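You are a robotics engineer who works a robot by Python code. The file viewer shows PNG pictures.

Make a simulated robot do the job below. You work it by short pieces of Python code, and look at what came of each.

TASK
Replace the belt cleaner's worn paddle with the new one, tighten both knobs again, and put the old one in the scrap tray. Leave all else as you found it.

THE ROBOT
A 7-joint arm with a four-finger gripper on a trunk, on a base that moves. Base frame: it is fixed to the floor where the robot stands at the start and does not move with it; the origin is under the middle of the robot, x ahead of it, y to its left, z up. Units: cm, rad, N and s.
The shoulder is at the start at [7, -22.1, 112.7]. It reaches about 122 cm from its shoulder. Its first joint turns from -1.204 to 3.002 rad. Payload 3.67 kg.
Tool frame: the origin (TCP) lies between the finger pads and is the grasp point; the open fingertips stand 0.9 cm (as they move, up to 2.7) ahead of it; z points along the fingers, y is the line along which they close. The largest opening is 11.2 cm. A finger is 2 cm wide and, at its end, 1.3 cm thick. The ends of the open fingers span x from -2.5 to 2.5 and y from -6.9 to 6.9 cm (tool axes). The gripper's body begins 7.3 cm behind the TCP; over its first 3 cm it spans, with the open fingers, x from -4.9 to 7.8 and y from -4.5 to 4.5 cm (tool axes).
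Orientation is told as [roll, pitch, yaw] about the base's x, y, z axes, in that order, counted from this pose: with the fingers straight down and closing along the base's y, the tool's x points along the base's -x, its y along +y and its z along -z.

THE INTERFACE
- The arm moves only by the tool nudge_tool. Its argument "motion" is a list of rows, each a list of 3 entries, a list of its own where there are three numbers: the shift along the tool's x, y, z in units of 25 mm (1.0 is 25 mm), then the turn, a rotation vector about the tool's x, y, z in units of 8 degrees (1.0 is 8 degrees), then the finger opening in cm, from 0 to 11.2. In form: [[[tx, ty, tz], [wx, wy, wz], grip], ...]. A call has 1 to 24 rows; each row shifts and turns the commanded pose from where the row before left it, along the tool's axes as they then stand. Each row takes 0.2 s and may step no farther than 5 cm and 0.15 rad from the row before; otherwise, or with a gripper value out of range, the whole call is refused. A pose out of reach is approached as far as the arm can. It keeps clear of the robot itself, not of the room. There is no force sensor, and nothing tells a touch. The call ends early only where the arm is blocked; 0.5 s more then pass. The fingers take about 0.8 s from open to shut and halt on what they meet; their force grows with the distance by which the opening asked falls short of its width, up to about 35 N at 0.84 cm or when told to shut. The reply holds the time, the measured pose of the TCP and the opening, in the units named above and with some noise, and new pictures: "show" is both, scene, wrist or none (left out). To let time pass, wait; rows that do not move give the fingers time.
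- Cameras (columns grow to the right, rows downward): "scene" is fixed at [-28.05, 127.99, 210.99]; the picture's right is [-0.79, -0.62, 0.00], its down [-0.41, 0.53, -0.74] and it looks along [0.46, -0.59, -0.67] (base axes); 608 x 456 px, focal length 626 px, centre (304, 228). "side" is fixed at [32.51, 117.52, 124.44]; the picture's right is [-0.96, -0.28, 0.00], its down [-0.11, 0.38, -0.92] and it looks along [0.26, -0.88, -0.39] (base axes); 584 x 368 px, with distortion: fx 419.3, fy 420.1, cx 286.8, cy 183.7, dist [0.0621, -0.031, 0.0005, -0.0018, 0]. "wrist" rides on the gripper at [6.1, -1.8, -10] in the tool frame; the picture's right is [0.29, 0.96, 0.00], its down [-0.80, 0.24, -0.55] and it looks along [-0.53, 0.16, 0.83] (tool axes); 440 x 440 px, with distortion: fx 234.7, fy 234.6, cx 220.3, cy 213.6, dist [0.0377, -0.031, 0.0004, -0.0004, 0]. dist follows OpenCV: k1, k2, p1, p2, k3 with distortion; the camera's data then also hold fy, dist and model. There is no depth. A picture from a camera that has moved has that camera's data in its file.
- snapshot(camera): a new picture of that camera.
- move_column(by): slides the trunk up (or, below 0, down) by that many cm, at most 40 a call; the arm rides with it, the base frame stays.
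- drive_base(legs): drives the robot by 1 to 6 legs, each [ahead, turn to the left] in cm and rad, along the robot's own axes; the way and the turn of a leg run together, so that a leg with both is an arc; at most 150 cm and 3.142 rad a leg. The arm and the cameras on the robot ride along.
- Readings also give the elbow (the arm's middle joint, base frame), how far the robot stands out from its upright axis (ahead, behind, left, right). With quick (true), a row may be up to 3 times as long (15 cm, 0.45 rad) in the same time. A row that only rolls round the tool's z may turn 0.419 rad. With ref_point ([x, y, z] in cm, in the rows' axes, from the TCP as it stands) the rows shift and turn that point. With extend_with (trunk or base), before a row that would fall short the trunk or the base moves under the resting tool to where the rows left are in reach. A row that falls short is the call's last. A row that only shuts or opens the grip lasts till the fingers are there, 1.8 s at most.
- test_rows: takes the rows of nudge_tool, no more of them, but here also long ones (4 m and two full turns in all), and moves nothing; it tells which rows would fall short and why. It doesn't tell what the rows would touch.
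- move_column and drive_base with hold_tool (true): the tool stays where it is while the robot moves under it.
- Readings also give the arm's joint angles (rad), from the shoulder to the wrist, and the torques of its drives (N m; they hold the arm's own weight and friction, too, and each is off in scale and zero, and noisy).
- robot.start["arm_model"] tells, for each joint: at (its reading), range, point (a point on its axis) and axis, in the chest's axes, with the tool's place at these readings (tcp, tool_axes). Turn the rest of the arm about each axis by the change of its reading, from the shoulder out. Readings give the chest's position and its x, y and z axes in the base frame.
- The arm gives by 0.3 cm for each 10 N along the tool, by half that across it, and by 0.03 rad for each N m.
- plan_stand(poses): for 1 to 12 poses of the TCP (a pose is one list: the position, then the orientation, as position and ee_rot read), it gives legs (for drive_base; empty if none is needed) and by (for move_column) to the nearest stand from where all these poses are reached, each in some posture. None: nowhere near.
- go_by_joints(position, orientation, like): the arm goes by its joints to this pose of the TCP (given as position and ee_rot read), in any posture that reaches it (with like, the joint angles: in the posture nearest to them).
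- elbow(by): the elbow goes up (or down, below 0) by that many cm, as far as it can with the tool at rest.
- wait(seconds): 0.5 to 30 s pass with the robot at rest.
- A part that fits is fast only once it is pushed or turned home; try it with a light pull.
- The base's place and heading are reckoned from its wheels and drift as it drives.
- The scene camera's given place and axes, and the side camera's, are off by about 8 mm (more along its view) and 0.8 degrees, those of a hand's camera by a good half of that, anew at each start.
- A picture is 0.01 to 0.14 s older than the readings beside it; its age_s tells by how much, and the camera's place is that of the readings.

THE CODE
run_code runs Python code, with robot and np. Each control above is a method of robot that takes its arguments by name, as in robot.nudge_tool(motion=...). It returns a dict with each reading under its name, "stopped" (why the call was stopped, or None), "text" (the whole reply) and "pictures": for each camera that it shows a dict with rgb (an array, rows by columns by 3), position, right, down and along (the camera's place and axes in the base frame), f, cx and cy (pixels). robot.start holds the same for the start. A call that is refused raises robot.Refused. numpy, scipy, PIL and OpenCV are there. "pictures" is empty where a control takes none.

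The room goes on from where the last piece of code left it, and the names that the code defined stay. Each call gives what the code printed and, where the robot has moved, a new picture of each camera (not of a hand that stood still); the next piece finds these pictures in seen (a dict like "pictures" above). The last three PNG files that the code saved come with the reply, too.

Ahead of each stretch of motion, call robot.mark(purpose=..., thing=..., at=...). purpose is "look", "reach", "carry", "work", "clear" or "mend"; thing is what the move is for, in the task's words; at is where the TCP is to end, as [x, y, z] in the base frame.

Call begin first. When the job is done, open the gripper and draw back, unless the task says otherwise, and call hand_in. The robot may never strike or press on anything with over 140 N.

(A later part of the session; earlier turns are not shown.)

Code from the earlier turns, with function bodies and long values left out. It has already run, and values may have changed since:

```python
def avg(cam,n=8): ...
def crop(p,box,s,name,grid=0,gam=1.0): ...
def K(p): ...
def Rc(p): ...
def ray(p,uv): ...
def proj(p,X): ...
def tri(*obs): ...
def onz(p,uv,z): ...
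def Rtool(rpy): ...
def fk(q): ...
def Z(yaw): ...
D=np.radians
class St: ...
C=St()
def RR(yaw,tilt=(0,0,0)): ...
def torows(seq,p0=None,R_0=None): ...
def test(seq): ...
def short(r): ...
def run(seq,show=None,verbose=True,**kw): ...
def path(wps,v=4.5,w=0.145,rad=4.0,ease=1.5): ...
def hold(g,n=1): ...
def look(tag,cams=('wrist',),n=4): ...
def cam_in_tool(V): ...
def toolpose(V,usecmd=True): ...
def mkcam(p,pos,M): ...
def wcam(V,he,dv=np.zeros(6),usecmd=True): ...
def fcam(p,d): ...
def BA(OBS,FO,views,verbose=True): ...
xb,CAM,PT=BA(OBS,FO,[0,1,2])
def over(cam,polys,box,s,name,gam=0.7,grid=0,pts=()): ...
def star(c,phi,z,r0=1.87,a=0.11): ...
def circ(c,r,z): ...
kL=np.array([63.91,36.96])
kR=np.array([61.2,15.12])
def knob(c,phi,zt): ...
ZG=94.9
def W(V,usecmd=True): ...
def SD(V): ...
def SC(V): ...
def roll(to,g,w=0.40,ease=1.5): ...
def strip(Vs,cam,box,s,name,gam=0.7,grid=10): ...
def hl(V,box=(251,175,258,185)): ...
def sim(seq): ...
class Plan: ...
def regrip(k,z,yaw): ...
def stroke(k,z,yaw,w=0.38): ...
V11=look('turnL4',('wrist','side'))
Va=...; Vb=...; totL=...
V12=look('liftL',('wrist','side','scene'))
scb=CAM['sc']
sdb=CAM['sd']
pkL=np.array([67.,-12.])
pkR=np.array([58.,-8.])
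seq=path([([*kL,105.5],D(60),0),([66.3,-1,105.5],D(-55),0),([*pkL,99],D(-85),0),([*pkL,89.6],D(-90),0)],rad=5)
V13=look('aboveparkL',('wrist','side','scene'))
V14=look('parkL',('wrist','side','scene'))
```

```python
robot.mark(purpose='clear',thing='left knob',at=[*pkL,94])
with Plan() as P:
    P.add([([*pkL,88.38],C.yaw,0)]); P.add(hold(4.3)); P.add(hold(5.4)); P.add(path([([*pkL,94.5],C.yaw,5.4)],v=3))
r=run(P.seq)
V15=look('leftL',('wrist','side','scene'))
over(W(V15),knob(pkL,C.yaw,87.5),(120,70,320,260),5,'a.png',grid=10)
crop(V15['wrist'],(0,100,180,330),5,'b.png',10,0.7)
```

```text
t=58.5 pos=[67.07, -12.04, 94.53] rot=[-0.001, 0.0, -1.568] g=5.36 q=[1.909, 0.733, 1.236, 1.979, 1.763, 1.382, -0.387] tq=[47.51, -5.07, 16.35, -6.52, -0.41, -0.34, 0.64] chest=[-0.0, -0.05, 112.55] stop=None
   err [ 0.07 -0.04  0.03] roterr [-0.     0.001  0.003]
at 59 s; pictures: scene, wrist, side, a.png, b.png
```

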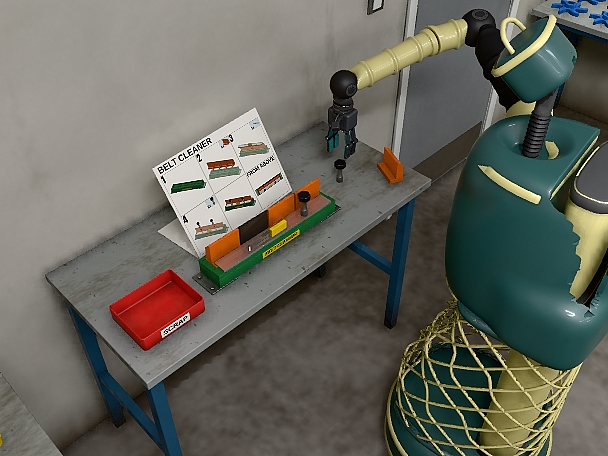

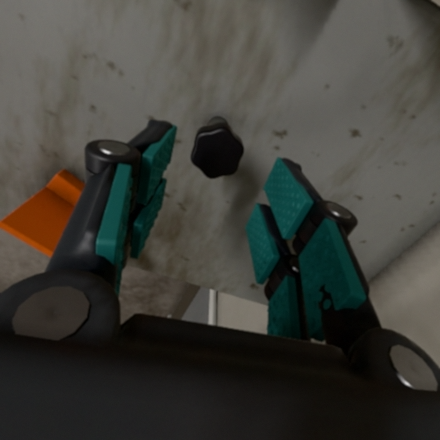

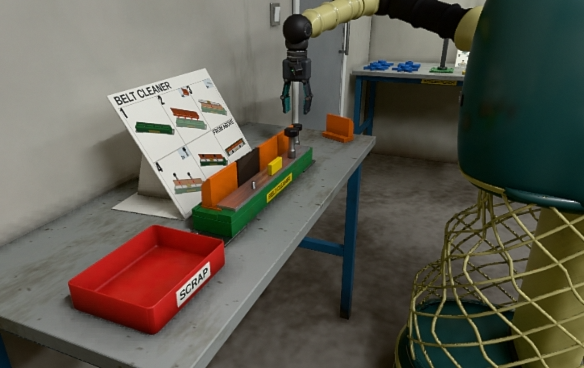

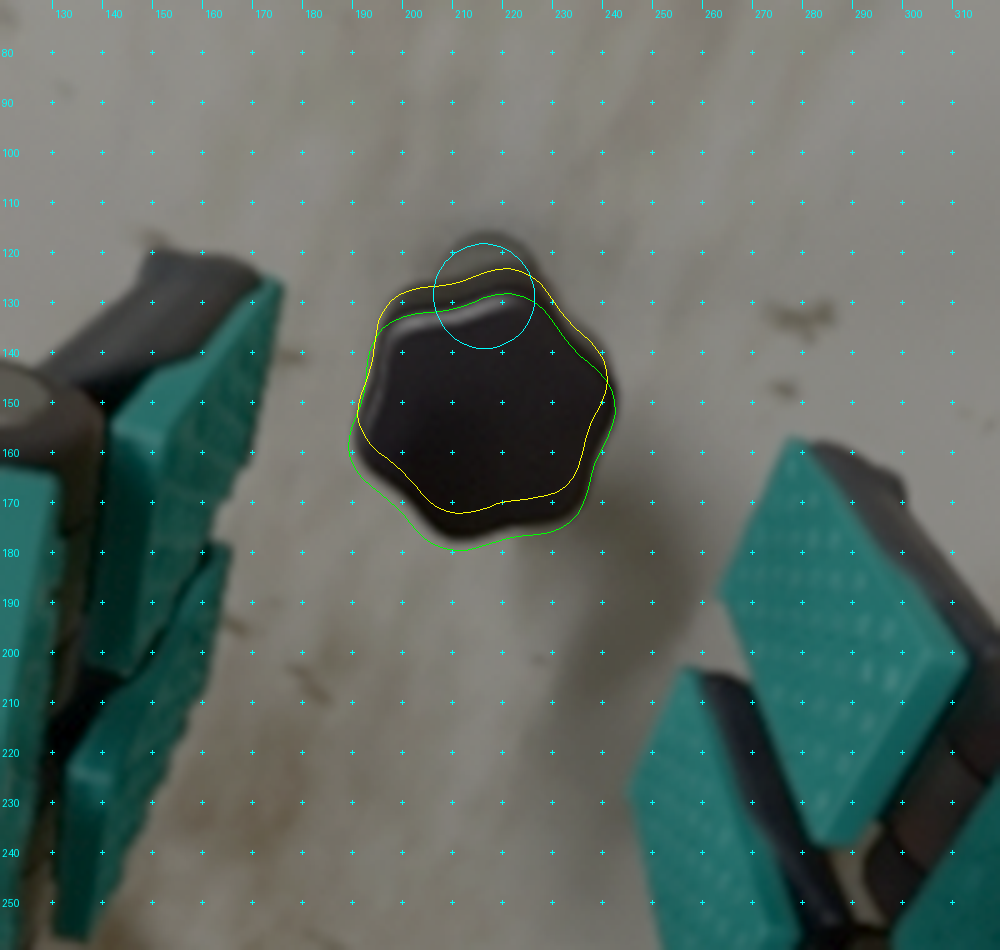

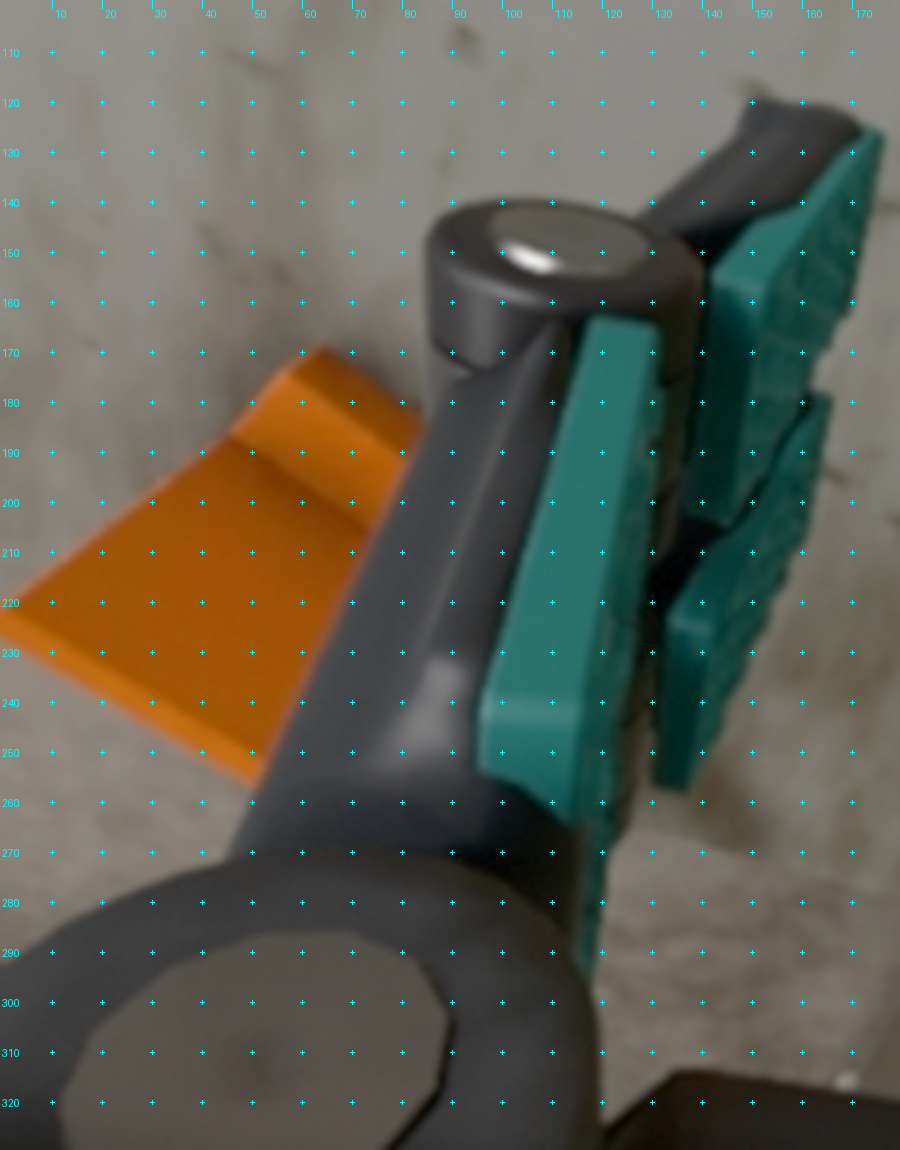

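```python
robot.mark(purpose='reach',thing='right knob',at=[*kR,ZG])
seq=path([([66,-8,100.5],D(-110),5.4),([*kR,100.5],D(-198),5.3),([*kR,97.6],D(-208),5.3)],rad=4)
r=run(seq)
V16=look('hoverR',('wrist','side','scene'))
over(W(V16),knob(kR,D(32),93.8),(150,110,280,240),8,'a.png',grid=10)
crop(V16['wrist'],(0,0,440,260),2.8,'b.png',20,0.7)
```

```text
t=62.2 pos=[61.25, 15.14, 97.39] rot=[0.003, 0.001, 2.657] g=5.36 q=[2.086, 0.192, 1.152, 1.843, 2.014, 1.175, 1.937] tq=[50.63, 2.4, 14.56, -11.93, -0.37, -0.37, 0.43] chest=[0.03, 0.04, 112.75] stop=None
   err [ 0.05  0.02 -0.21] roterr [-0.003  0.001  0.004]
at 62 s; pictures: scene, wrist, side, a.png, b.png
```

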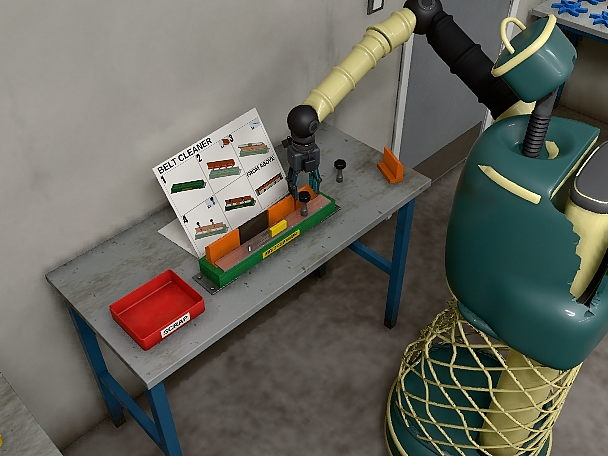

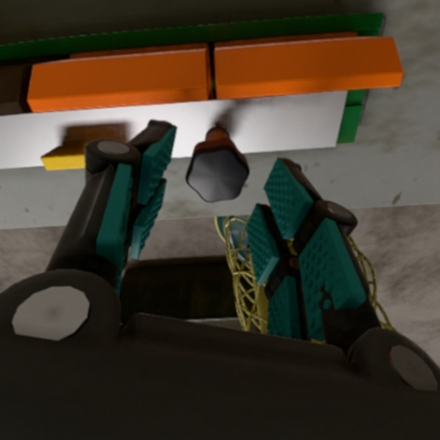

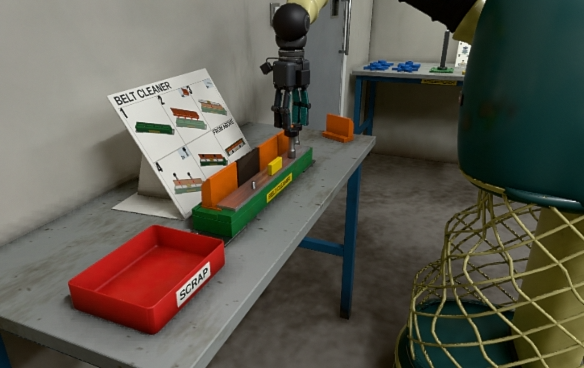

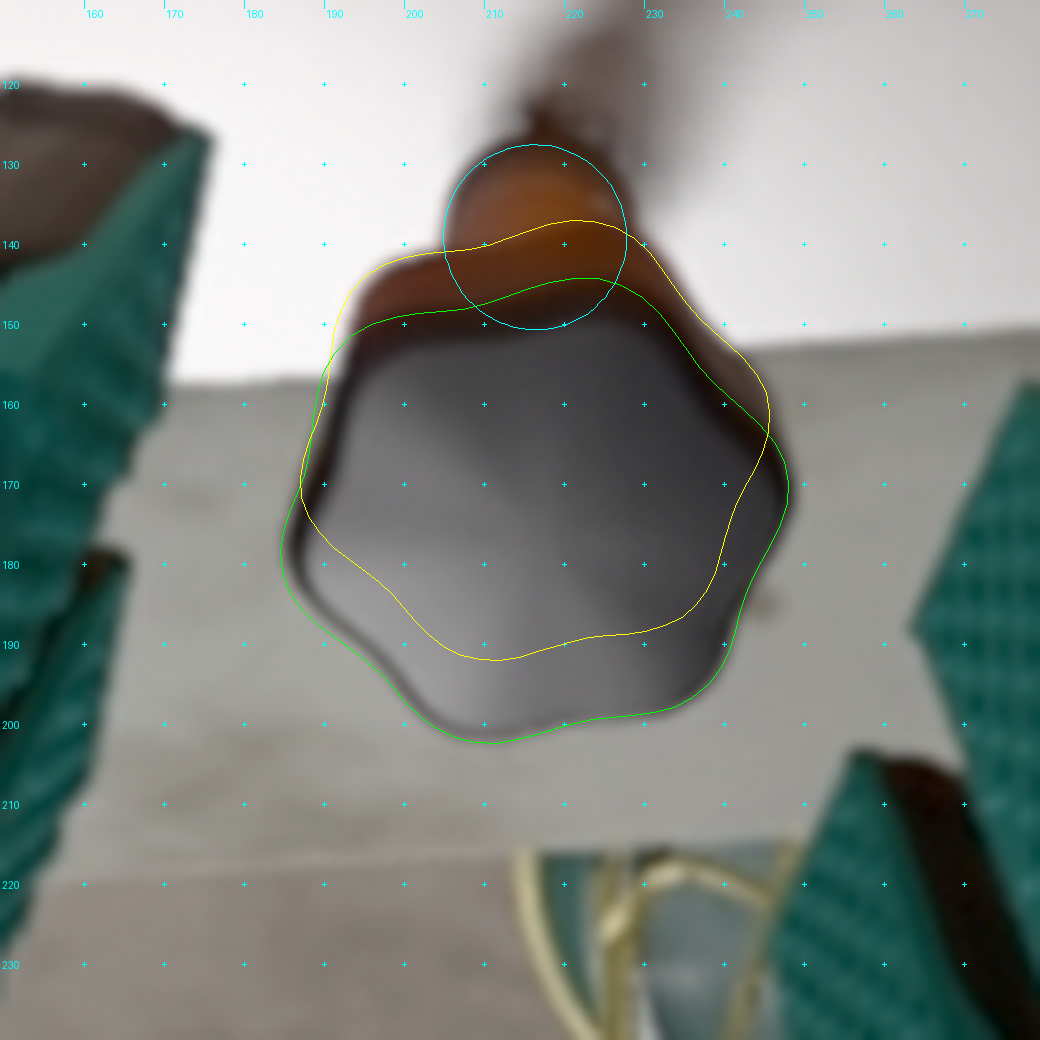

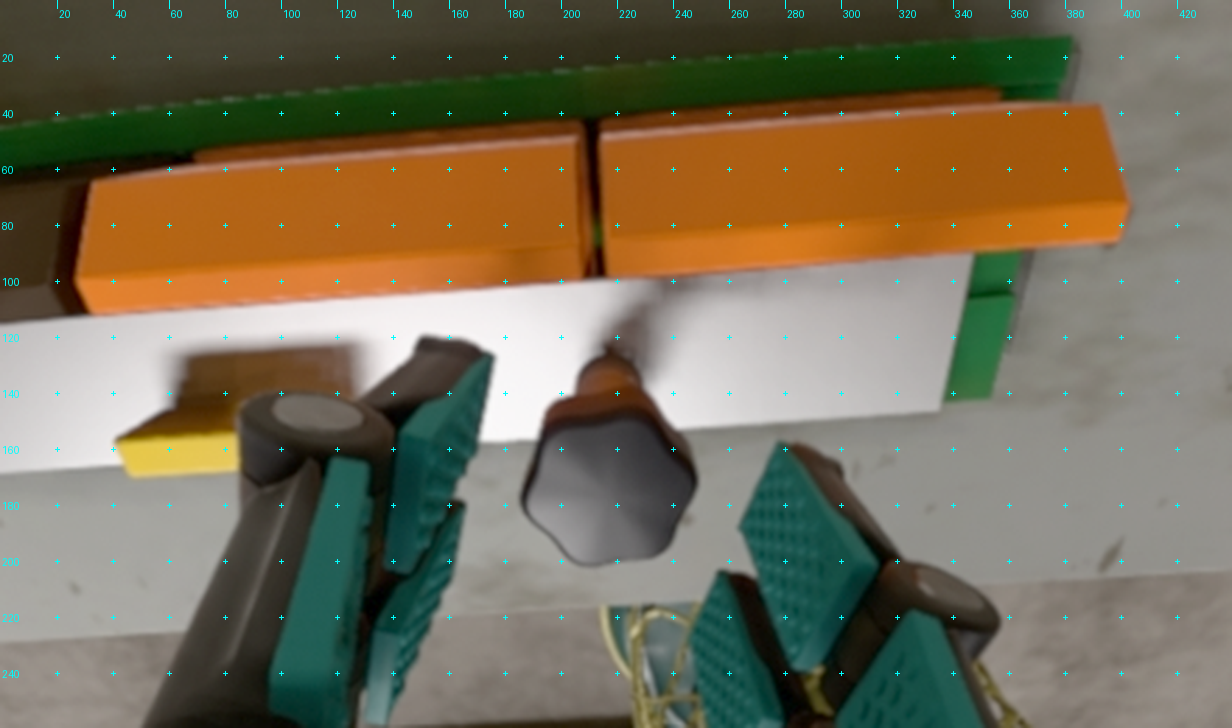

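```python
kR=np.array([61.2,15.09])
r=run(path([([*kR,ZG],D(-210),5.1)],v=1.5)+[([*kR,ZG],D(-210),0)])
assert not r['stopped'] and 3.6<r['grip_width']<4.0
V17=look('gripR',('wrist','side'),2)
hR=lambda V: hl(V,(289,142,296,155))
robot.mark(purpose='work',thing='right knob',at=[*kR,95.7])
r=stroke(kR,ZG+0.1,D(72),w=0.35); totR=282
Vb=look('turnR',('wrist','side'),2); print(hR(V17),hR(Vb))
for it in range(4):
    if r['stopped']: break
    z=ZG-0.03+totR/360*0.125
    r=regrip(kR,z,D(-228))
    assert not r['stopped'] and 3.6<r['grip_width']<4.0
    Va=look('gripR',('wrist','side'),2)
    r=stroke(kR,z+(0.5 if it>=2 else 0.45),D(72)); totR+=300
    Vb=look('turnR',('wrist','side'),2)
    print(totR,hR(Va),hR(Vb))
    if r['stopped'] or hR(Va)[1]-hR(Vb)[1]>1.0: break
strip([V17,Va,Vb],'side',(277,125,307,167),14,'a.png')
strip([Va,Vb],'wrist',(160,115,270,240),5.5,'b.png')
```

```text
t=63.9 pos=[61.23, 15.03, 94.81] rot=[0.002, 0.0, 2.624] g=3.86 q=[2.066, 0.182, 1.122, 1.852, 1.986, 1.138, 1.981] tq=[50.25, 1.94, 15.51, -11.53, -0.67, -0.91, 0.6] chest=[0.01, 0.02, 112.76] stop=None
   err [ 0.03 -0.06 -0.09] roterr [-0.002  0.001  0.006]
t=67.9 pos=[61.26, 15.12, 94.95] rot=[0.003, 0.002, 1.264] g=3.86 q=[1.735, 0.274, 1.48, 1.852, 1.714, 1.484, -2.841] tq=[55.62, 1.23, 19.82, -8.38, -1.6, -0.41, 0.7] chest=[-0.04, -0.14, 112.84] stop=None
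   err [ 0.06  0.03 -0.05] roterr [-0.001  0.003  0.007]
(np.float64(292.47), np.float64(149.79)) (np.float64(292.5), np.float64(149.67))
t=72.6 pos=[61.28, 15.16, 95.0] rot=[0.003, -0.003, 2.306] g=3.86 q=[2.093, 0.171, 1.094, 1.852, 2.014, 1.11, 2.285] tq=[50.83, 4.21, 13.43, -12.51, -0.99, -0.62, 0.63] chest=[-0.05, -0.15, 112.86] stop=None
   err [0.08 0.07 0.03] roterr [0.    0.004 0.002]
t=76.4 pos=[61.22, 15.12, 95.14] rot=[0.001, -0.004, 1.256] g=3.86 q=[1.733, 0.276, 1.487, 1.854, 1.71, 1.487, -2.831] tq=[57.18, 2.64, 20.71, -8.12, -1.38, -0.27, 0.88] chest=[0.06, 0.01, 112.77] stop=None
   err [ 0.02  0.03 -0.28] roterr [ 0.004 -0.    -0.001]
582 (np.float64(292.45), np.float64(149.63)) (np.float64(292.52), np.float64(149.24))
t=81.2 pos=[61.23, 15.11, 95.11] rot=[0.002, -0.001, 2.304] g=3.79 q=[2.075, 0.183, 1.119, 1.852, 1.997, 1.133, 2.295] tq=[49.44, 5.1, 14.66, -10.28, -0.39, -0.24, 0.67] chest=[0.07, 0.0, 112.72] stop=None
   err [0.03 0.02 0.04] roterr [-0.001  0.002  0.   ]
t=85.0 pos=[61.22, 15.08, 95.21] rot=[0.004, -0.002, 1.258] g=3.79 q=[1.728, 0.276, 1.497, 1.854, 1.71, 1.497, -2.833] tq=[56.65, 1.24, 22.0, -8.34, -1.46, -0.43, 0.92] chest=[0.08, -0.01, 112.68] stop=None
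   err [ 0.02 -0.01 -0.31] roterr [0.003 0.003 0.001]
882 (np.float64(292.45), np.float64(149.14)) (np.float64(292.55), np.float64(148.95))
t=89.8 pos=[61.19, 15.13, 95.23] rot=[0.001, -0.003, 2.307] g=3.87 q=[2.059, 0.188, 1.136, 1.852, 1.981, 1.15, 2.304] tq=[50.39, 3.04, 14.44, -13.68, -0.89, -0.59, 0.89] chest=[-0.08, -0.01, 112.71] stop=None
   err [-0.01  0.04  0.05] roterr [0.002 0.003 0.003]
t=93.6 pos=[61.27, 15.16, 95.29] rot=[0.0, -0.003, 1.263] g=3.87 q=[1.726, 0.278, 1.506, 1.854, 1.707, 1.504, -2.838] tq=[59.6, 2.55, 24.65, -9.22, -1.04, -0.09, 0.71] chest=[0.05, 0.08, 112.34] stop=None
   err [ 0.07  0.07 -0.39] roterr [ 0.003 -0.001  0.006]
1182 (np.float64(292.49), np.float64(148.87)) (np.float64(292.46), np.float64(148.48))
t=98.4 pos=[61.32, 14.99, 95.28] rot=[0.0, 0.002, 2.303] g=3.87 q=[2.039, 0.199, 1.161, 1.852, 1.957, 1.176, 2.316] tq=[51.29, 4.97, 14.1, -9.44, -0.38, -0.1, 0.59] chest=[0.0, 0.03, 112.63] stop=None
   err [ 0.12 -0.1  -0.  ] roterr [-0.001 -0.001 -0.001]
t=102.3 pos=[61.16, 15.19, 95.77] rot=[0.002, 0.001, 1.26] g=3.87 q=[1.719, 0.276, 1.517, 1.85, 1.707, 1.518, -2.836] tq=[54.6, -1.32, 18.65, -6.95, -0.49, -0.11, 0.67] chest=[0.09, -0.01, 112.56] stop=None
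   err [-0.04  0.1  -0.01] roterr [-0.     0.002  0.003]
1482 (np.float64(292.3), np.float64(148.46)) (np.float64(292.28), np.float64(146.64))
at 102 s; pictures: scene, wrist, side, a.png, b.png
```

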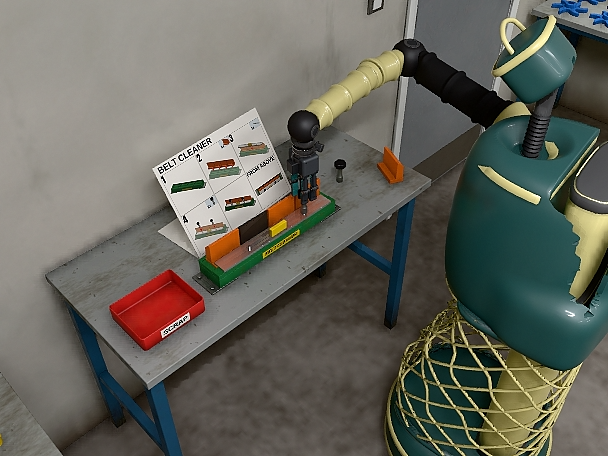

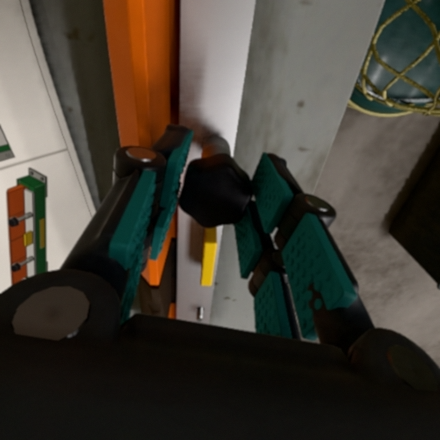

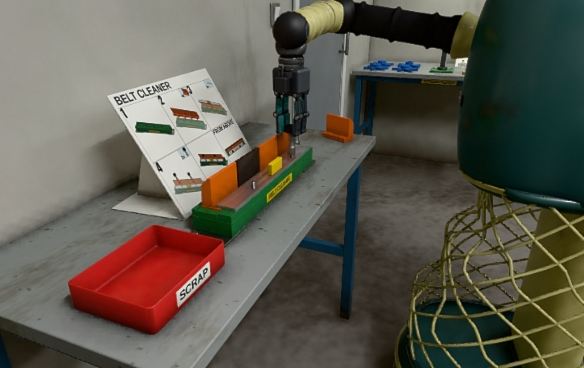

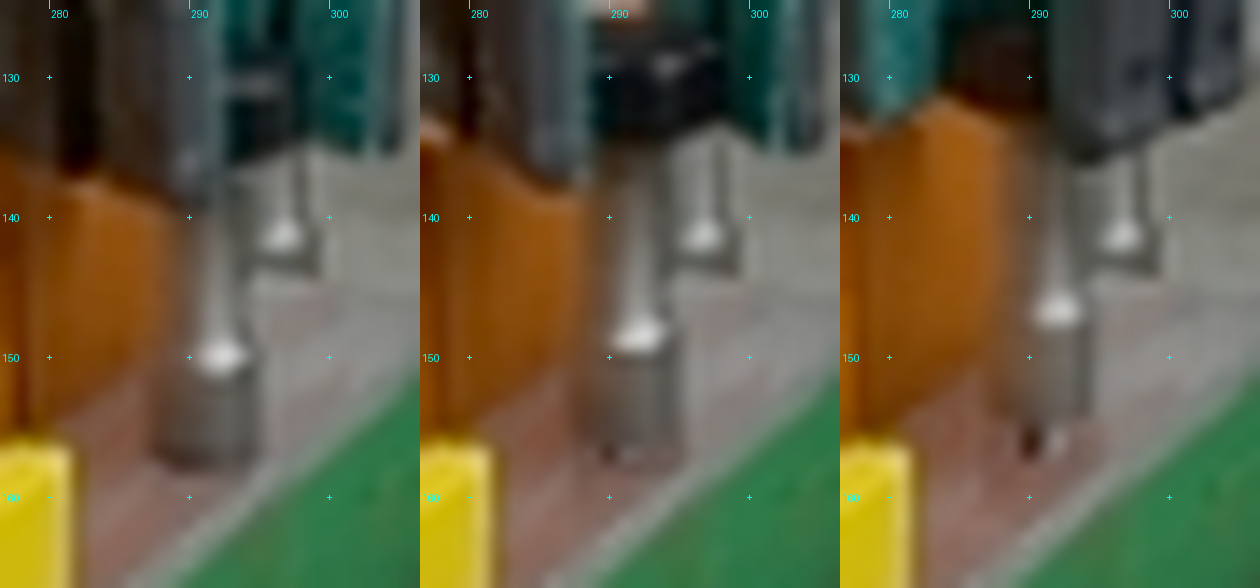

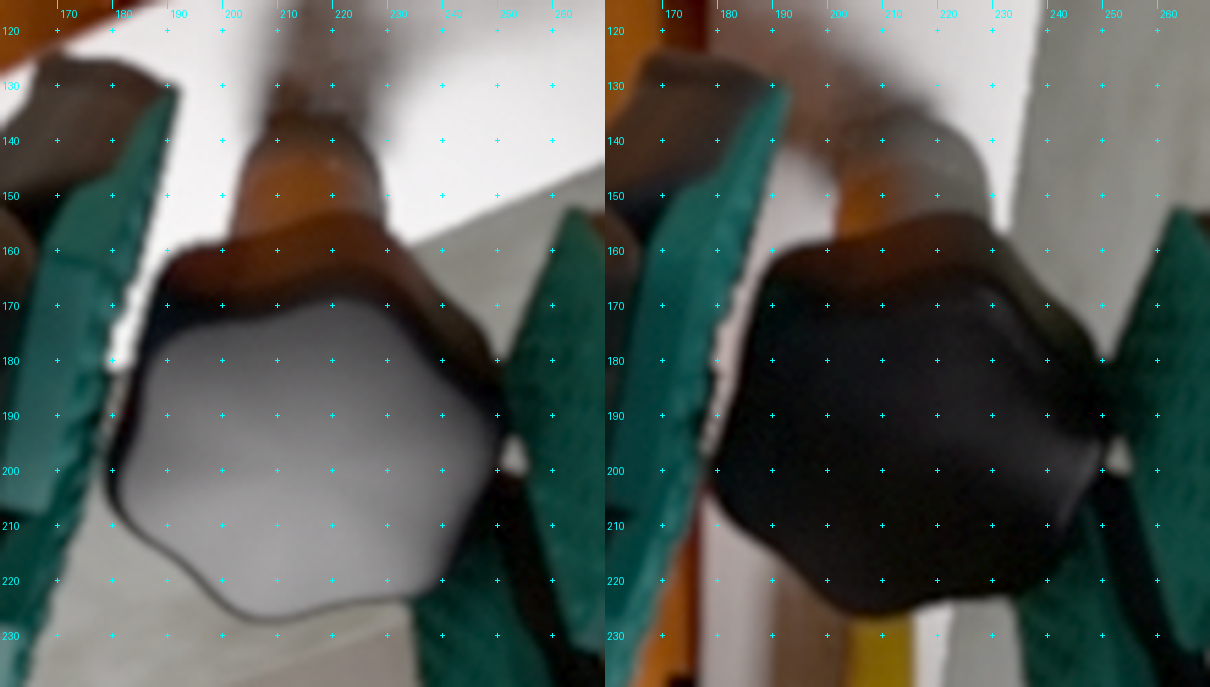

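```python
robot.mark(purpose='carry',thing='right knob',at=[*pkR,88.5])
seq=path([([*kR,101.5],D(68),0),([*pkR,100.5],D(-12),0),([*pkR,89.4],D(-18),0)],rad=3)
with Plan() as P:
    P.add(seq); P.add(path([([*pkR,88.33],D(-18),0)],v=0.6,ease=1))
r=run(P.seq)
V18=look('parkR',('wrist','side','scene'))
crop(V18['wrist'],(160,105,270,240),6,'a.png',10,0.7)
# finger profile from an earlier side picture
def fbox(V,z0,z1,y):
    P_,R_=toolpose(V); return np.array([P_+R_@np.array(q) for q in [(2.5,-y,z0),(2.5,y,z0),(2.5,y,z1),(2.5,-y,z1),(2.5,-y,z0)]])
over(SD(V15),[(fbox(V15,2.6,-2.4,2.7),'lime'),(fbox(V15,0,-7.3,4.7),'yellow')],(275,70,322,122),20,'b.png',gam=0.55)
crop(V18['side'],(295,95,360,165),12,'c.png',10,0.7)
```

```text
t=106.1 pos=[58.15, -7.92, 88.46] rot=[0.004, -0.003, -0.306] g=3.87 q=[1.723, 0.731, 1.347, 2.173, 1.59, 1.405, -1.407] tq=[44.21, -5.79, 14.32, -4.44, 0.1, -0.41, 0.6] chest=[-0.03, -0.11, 113.03] stop=None
   err [0.15 0.08 0.13] roterr [ 0.003 -0.004  0.008]
at 106 s; pictures: scene, wrist, side, a.png, b.png, c.png
```

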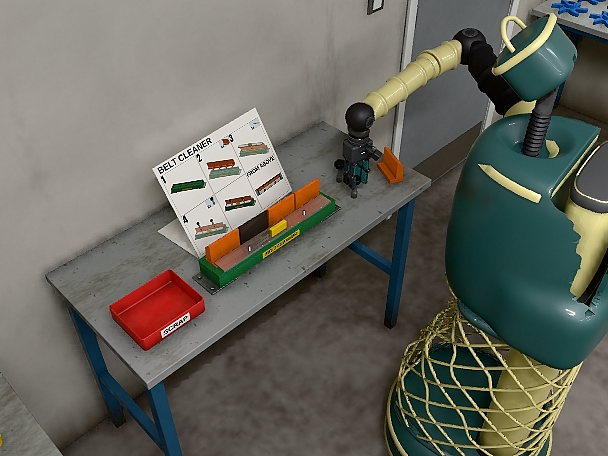

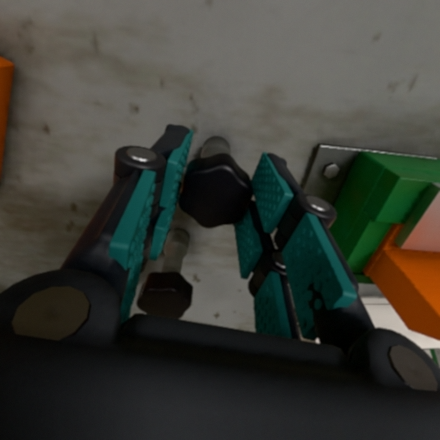

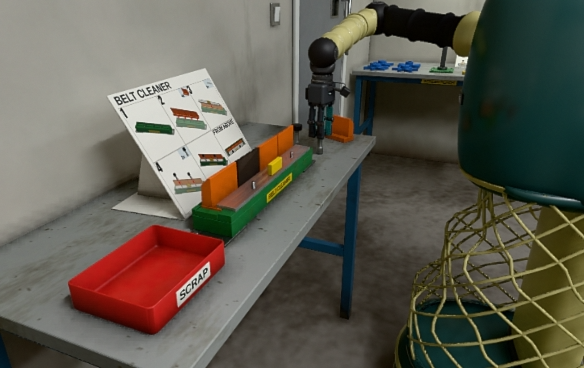

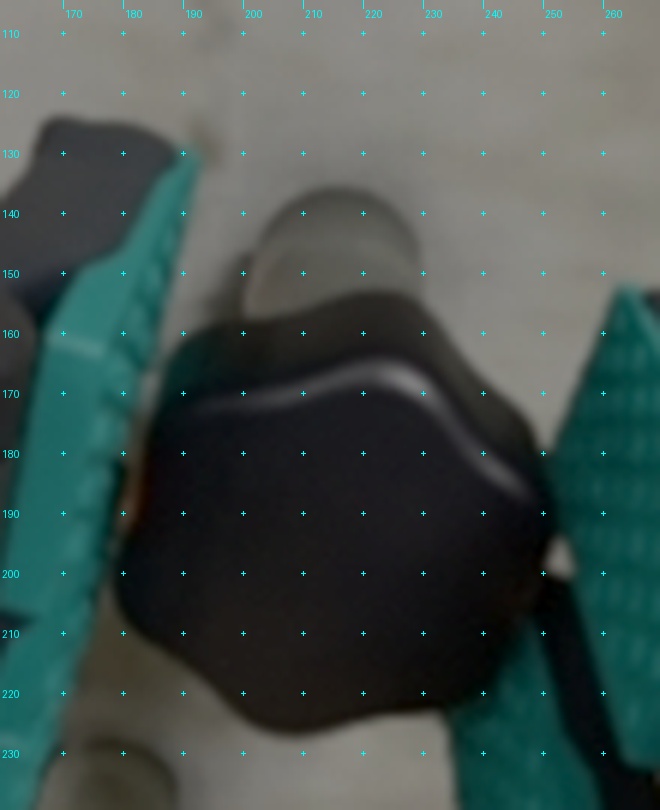

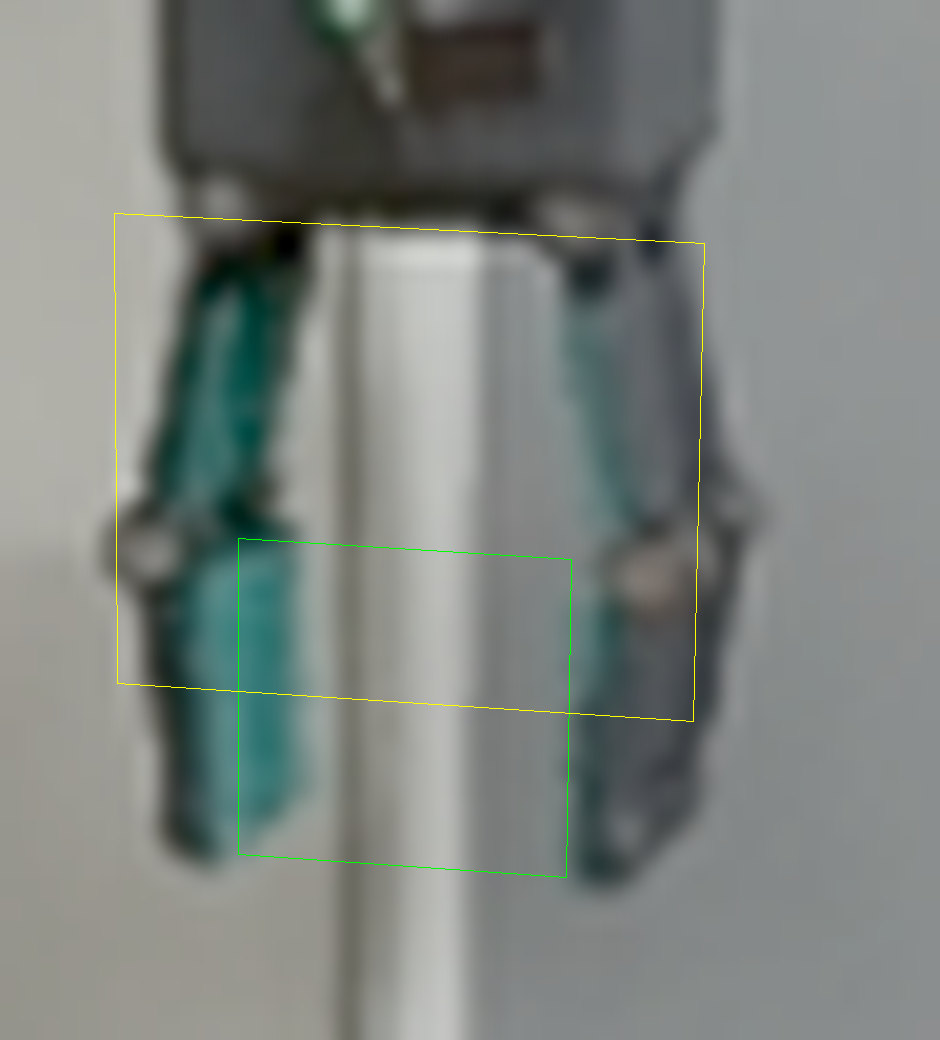

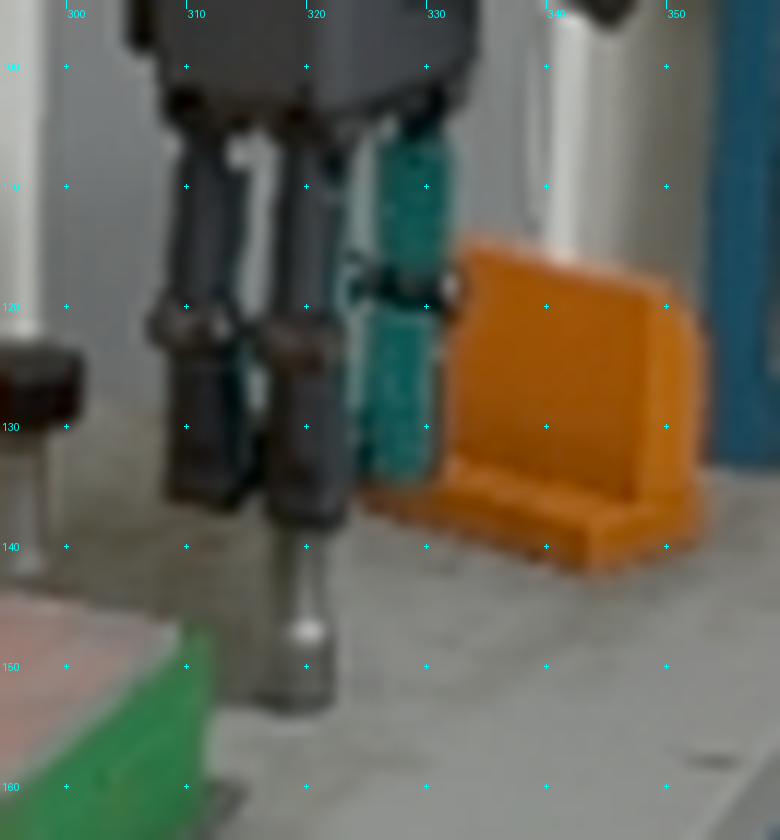

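```python
TH=0.1228; O=(kL+kR)/2; U=np.array([np.sin(TH),np.cos(TH)]); Vv=np.array([np.cos(TH),-np.sin(TH)])
def uv(u,v,z): return np.r_[O+u*U+v*Vv,z]
def touv(X): d=np.array(X)[:2]-O; return np.array([d@U,d@Vv,X[2]]).round(2)
for n in PT: print(n,touv(PT[n]))
YB=-np.pi/2-TH
robot.mark(purpose='clear',thing='right knob',at=[*pkR,94])
with Plan() as P:
    P.add([([*pkR,88.27],C.yaw,0)]); P.add(hold(4.3)); P.add(hold(5.4))
r=run(P.seq)
robot.mark(purpose='reach',thing='clamp bar',at=list(uv(0,-0.2,89.4)))
r=run(path([([*pkR,92.0],C.yaw,5.4),([58.2,-6.5,98],D(-25),5.2),(uv(-2,-0.3,98),D(-92),3.0),(uv(0,-0.2,94.6),YB,3.0)],rad=3))
V19=look('hovertab',('wrist','side','scene'))
def box(u0,u1,v0,v1,z): return np.array([uv(u0,v0,z),uv(u1,v0,z),uv(u1,v1,z),uv(u0,v1,z),uv(u0,v0,z)])
over(W(V19),[(box(-3,3,-0.77,0.37,88.95),'lime')],(110,60,330,330),4,'a.png',grid=10,pts=[[*kR,86.2],[*kR,87.7]])
crop(V19['side'],(225,100,335,205),10,'b.png',10,0.7)
```

```text
kL [11.02  0.   93.79]
kR [-1.098e+01 -4.000e-02  9.377e+01]
kLf [ 1.107e+01 -4.000e-02  8.634e+01]
kRf [-1.102e+01  7.000e-02  8.629e+01]
yNL [ 2.96 -0.77 88.93]
yNR [-3.01 -0.75 88.97]
yFL [ 3.07  0.33 88.97]
yFR [-2.89  0.32 88.96]
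ybNL [ 2.86 -0.72 86.18]
ybNR [-2.89 -0.76 86.13]
labtl [ 7.69 -1.54 83.4 ]
labtr [-7.52 -1.35 83.23]
p1R [11.23  3.94 91.81]
p1L [21.82  3.94 91.79]
p3L [-0.3   3.98 91.66]
p3R [-10.81   3.99  91.81]
gNR [-23.3   -1.41  85.39]
gNL [23.35 -1.37 85.36]
ntoe [-47.65  -4.23  79.94]
ntf [-53.54   4.26  87.74]
t=107.2 pos=[58.18, -7.93, 88.09] rot=[-0.001, 0.001, -0.305] g=5.37 q=[1.719, 0.731, 1.344, 2.171, 1.593, 1.405, -1.408] tq=[46.95, -2.83, 16.76, -5.92, -0.26, -0.09, 0.64] chest=[-0.01, -0.1, 113.02] stop=None
   err [ 0.18  0.07 -0.18] roterr [-0.001  0.001  0.009]
t=110.2 pos=[62.61, 26.07, 94.58] rot=[0.0, -0.004, -1.69] g=3.02 q=[1.84, 0.042, 1.361, 1.634, 1.834, 1.367, 0.084] tq=[54.1, 3.63, 17.06, -7.66, -0.37, -0.19, 0.55] chest=[0.14, -0.05, 112.46] stop=None
   err [ 0.25  0.02 -0.02] roterr [-0.004  0.     0.004]
at 110 s; pictures: scene, wrist, side, a.png, b.png
```

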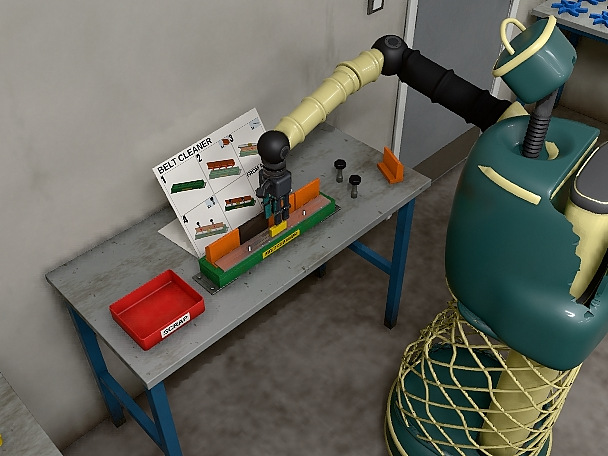

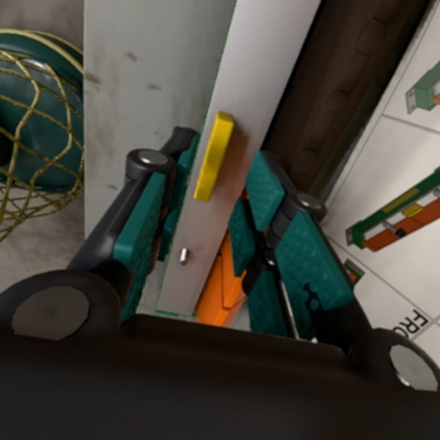

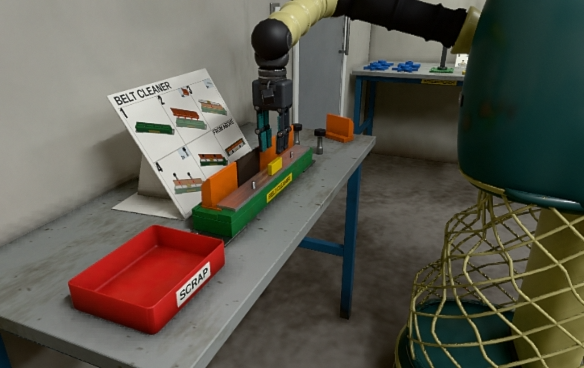

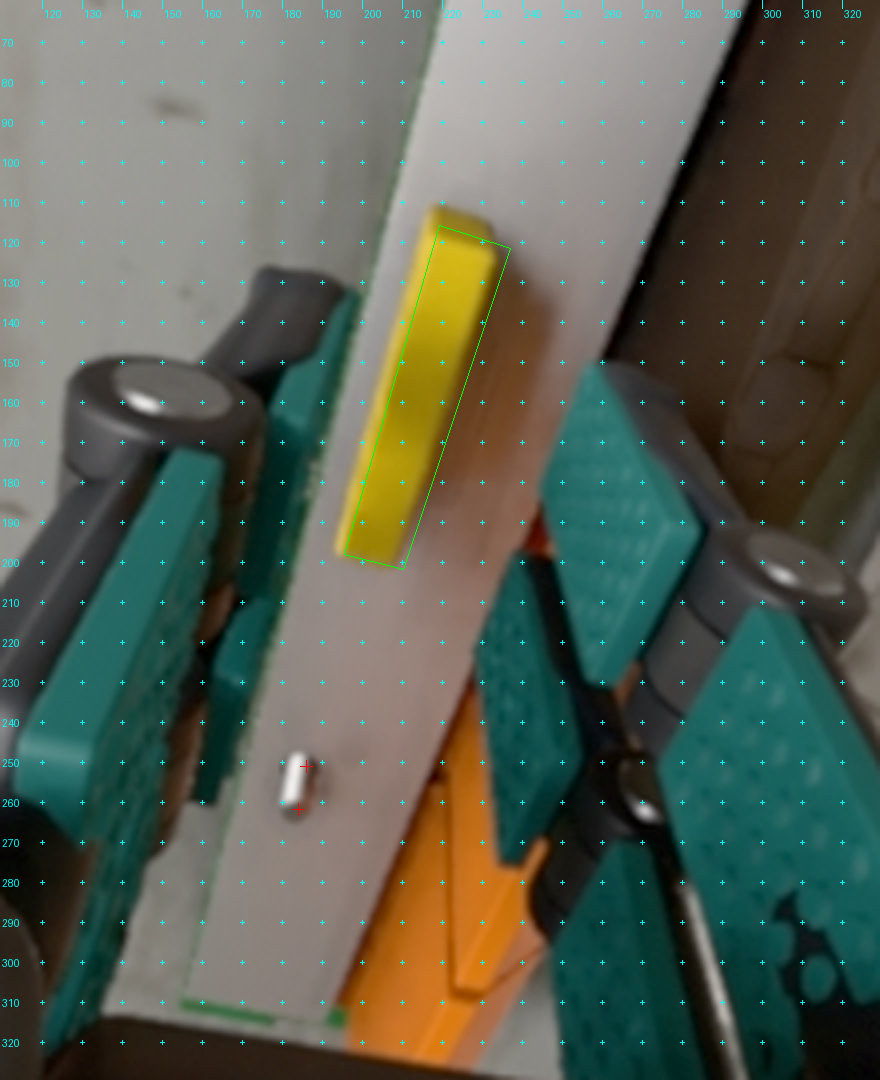

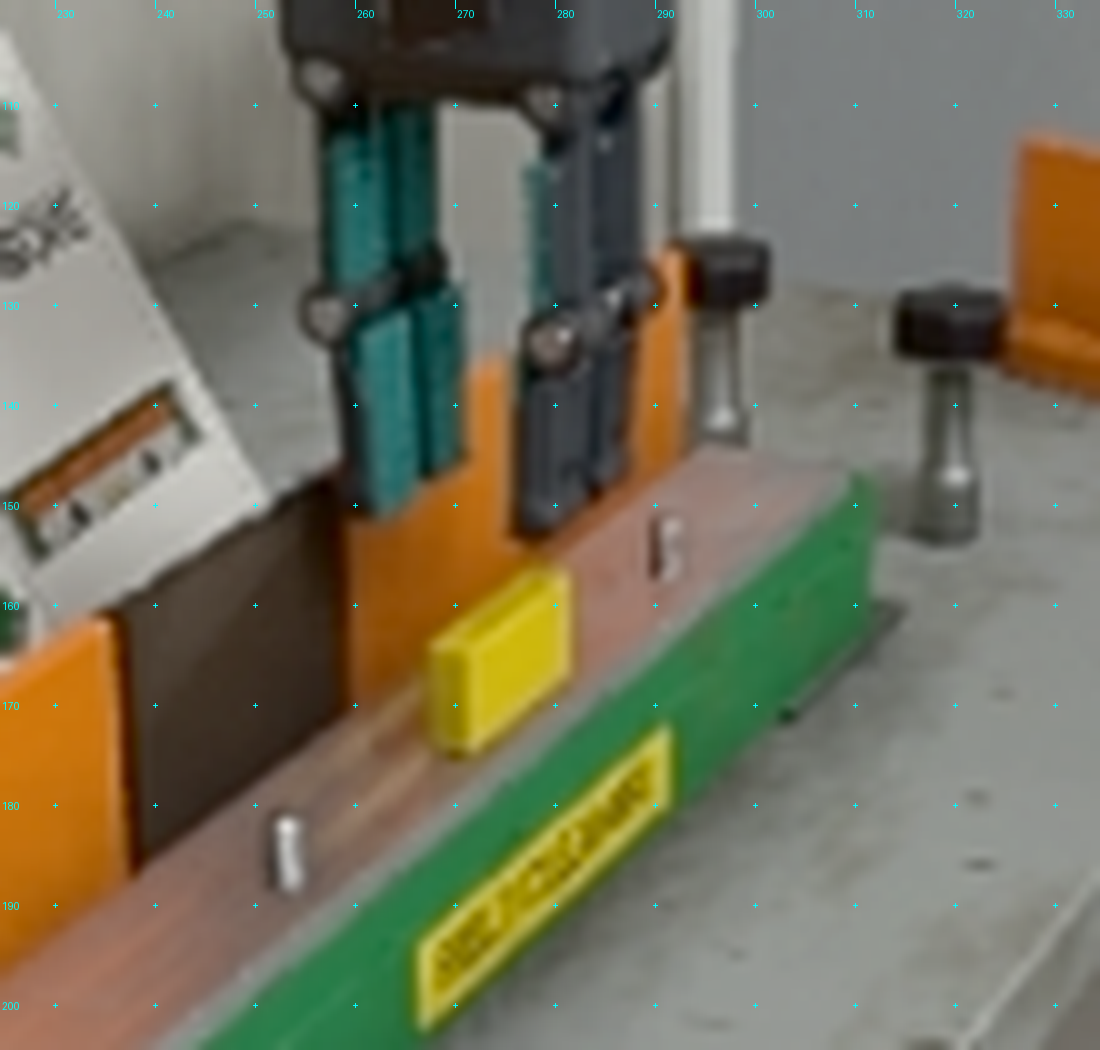

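```python
GB=uv(0,-0.26,89.4)
r=run(path([(GB,YB,2.8)],v=2.0)+[(GB,YB,0)])
print(touv(r['position']))
V20=look('gripbar',('wrist','side','scene'))
assert not r['stopped'] and 0.7<r['grip_width']<1.5
robot.mark(purpose='carry',thing='clamp bar',at=list(uv(-8,-7.8,83.9)))
r=run(path([(GB+[0,0,3.6],YB,0)],v=0.9))
V21=look('liftbar',('wrist','side','scene'))
strip([V20,V21],'wrist',(100,0,320,340),2.8,'a.png',grid=20)
crop(V21['side'],(185,110,335,245),8,'b.png',10,0.7)
```

```text
t=111.9 pos=[62.44, 26.24, 89.5] rot=[0.002, -0.003, -1.69] g=1.2 q=[1.785, 0.035, 1.323, 1.642, 1.773, 1.319, 0.103] tq=[53.96, 2.58, 17.85, -7.95, -0.32, 0.0, 0.62] chest=[0.0, -0.03, 112.61] stop=None
   err [0.14 0.18 0.1 ] roterr [-0.003 -0.002  0.004]
[ 0.2  -0.14 89.5 ]
t=113.5 pos=[62.46, 26.07, 93.13] rot=[0.0, -0.003, -1.689] g=1.2 q=[1.82, 0.044, 1.353, 1.644, 1.812, 1.353, 0.093] tq=[56.3, 3.65, 19.75, -9.5, -0.21, -0.37, 0.95] chest=[0.03, -0.02, 112.61] stop=None
   err [0.16 0.01 0.13] roterr [-0.003  0.     0.005]
at 114 s; pictures: scene, wrist, side, a.png, b.png
```

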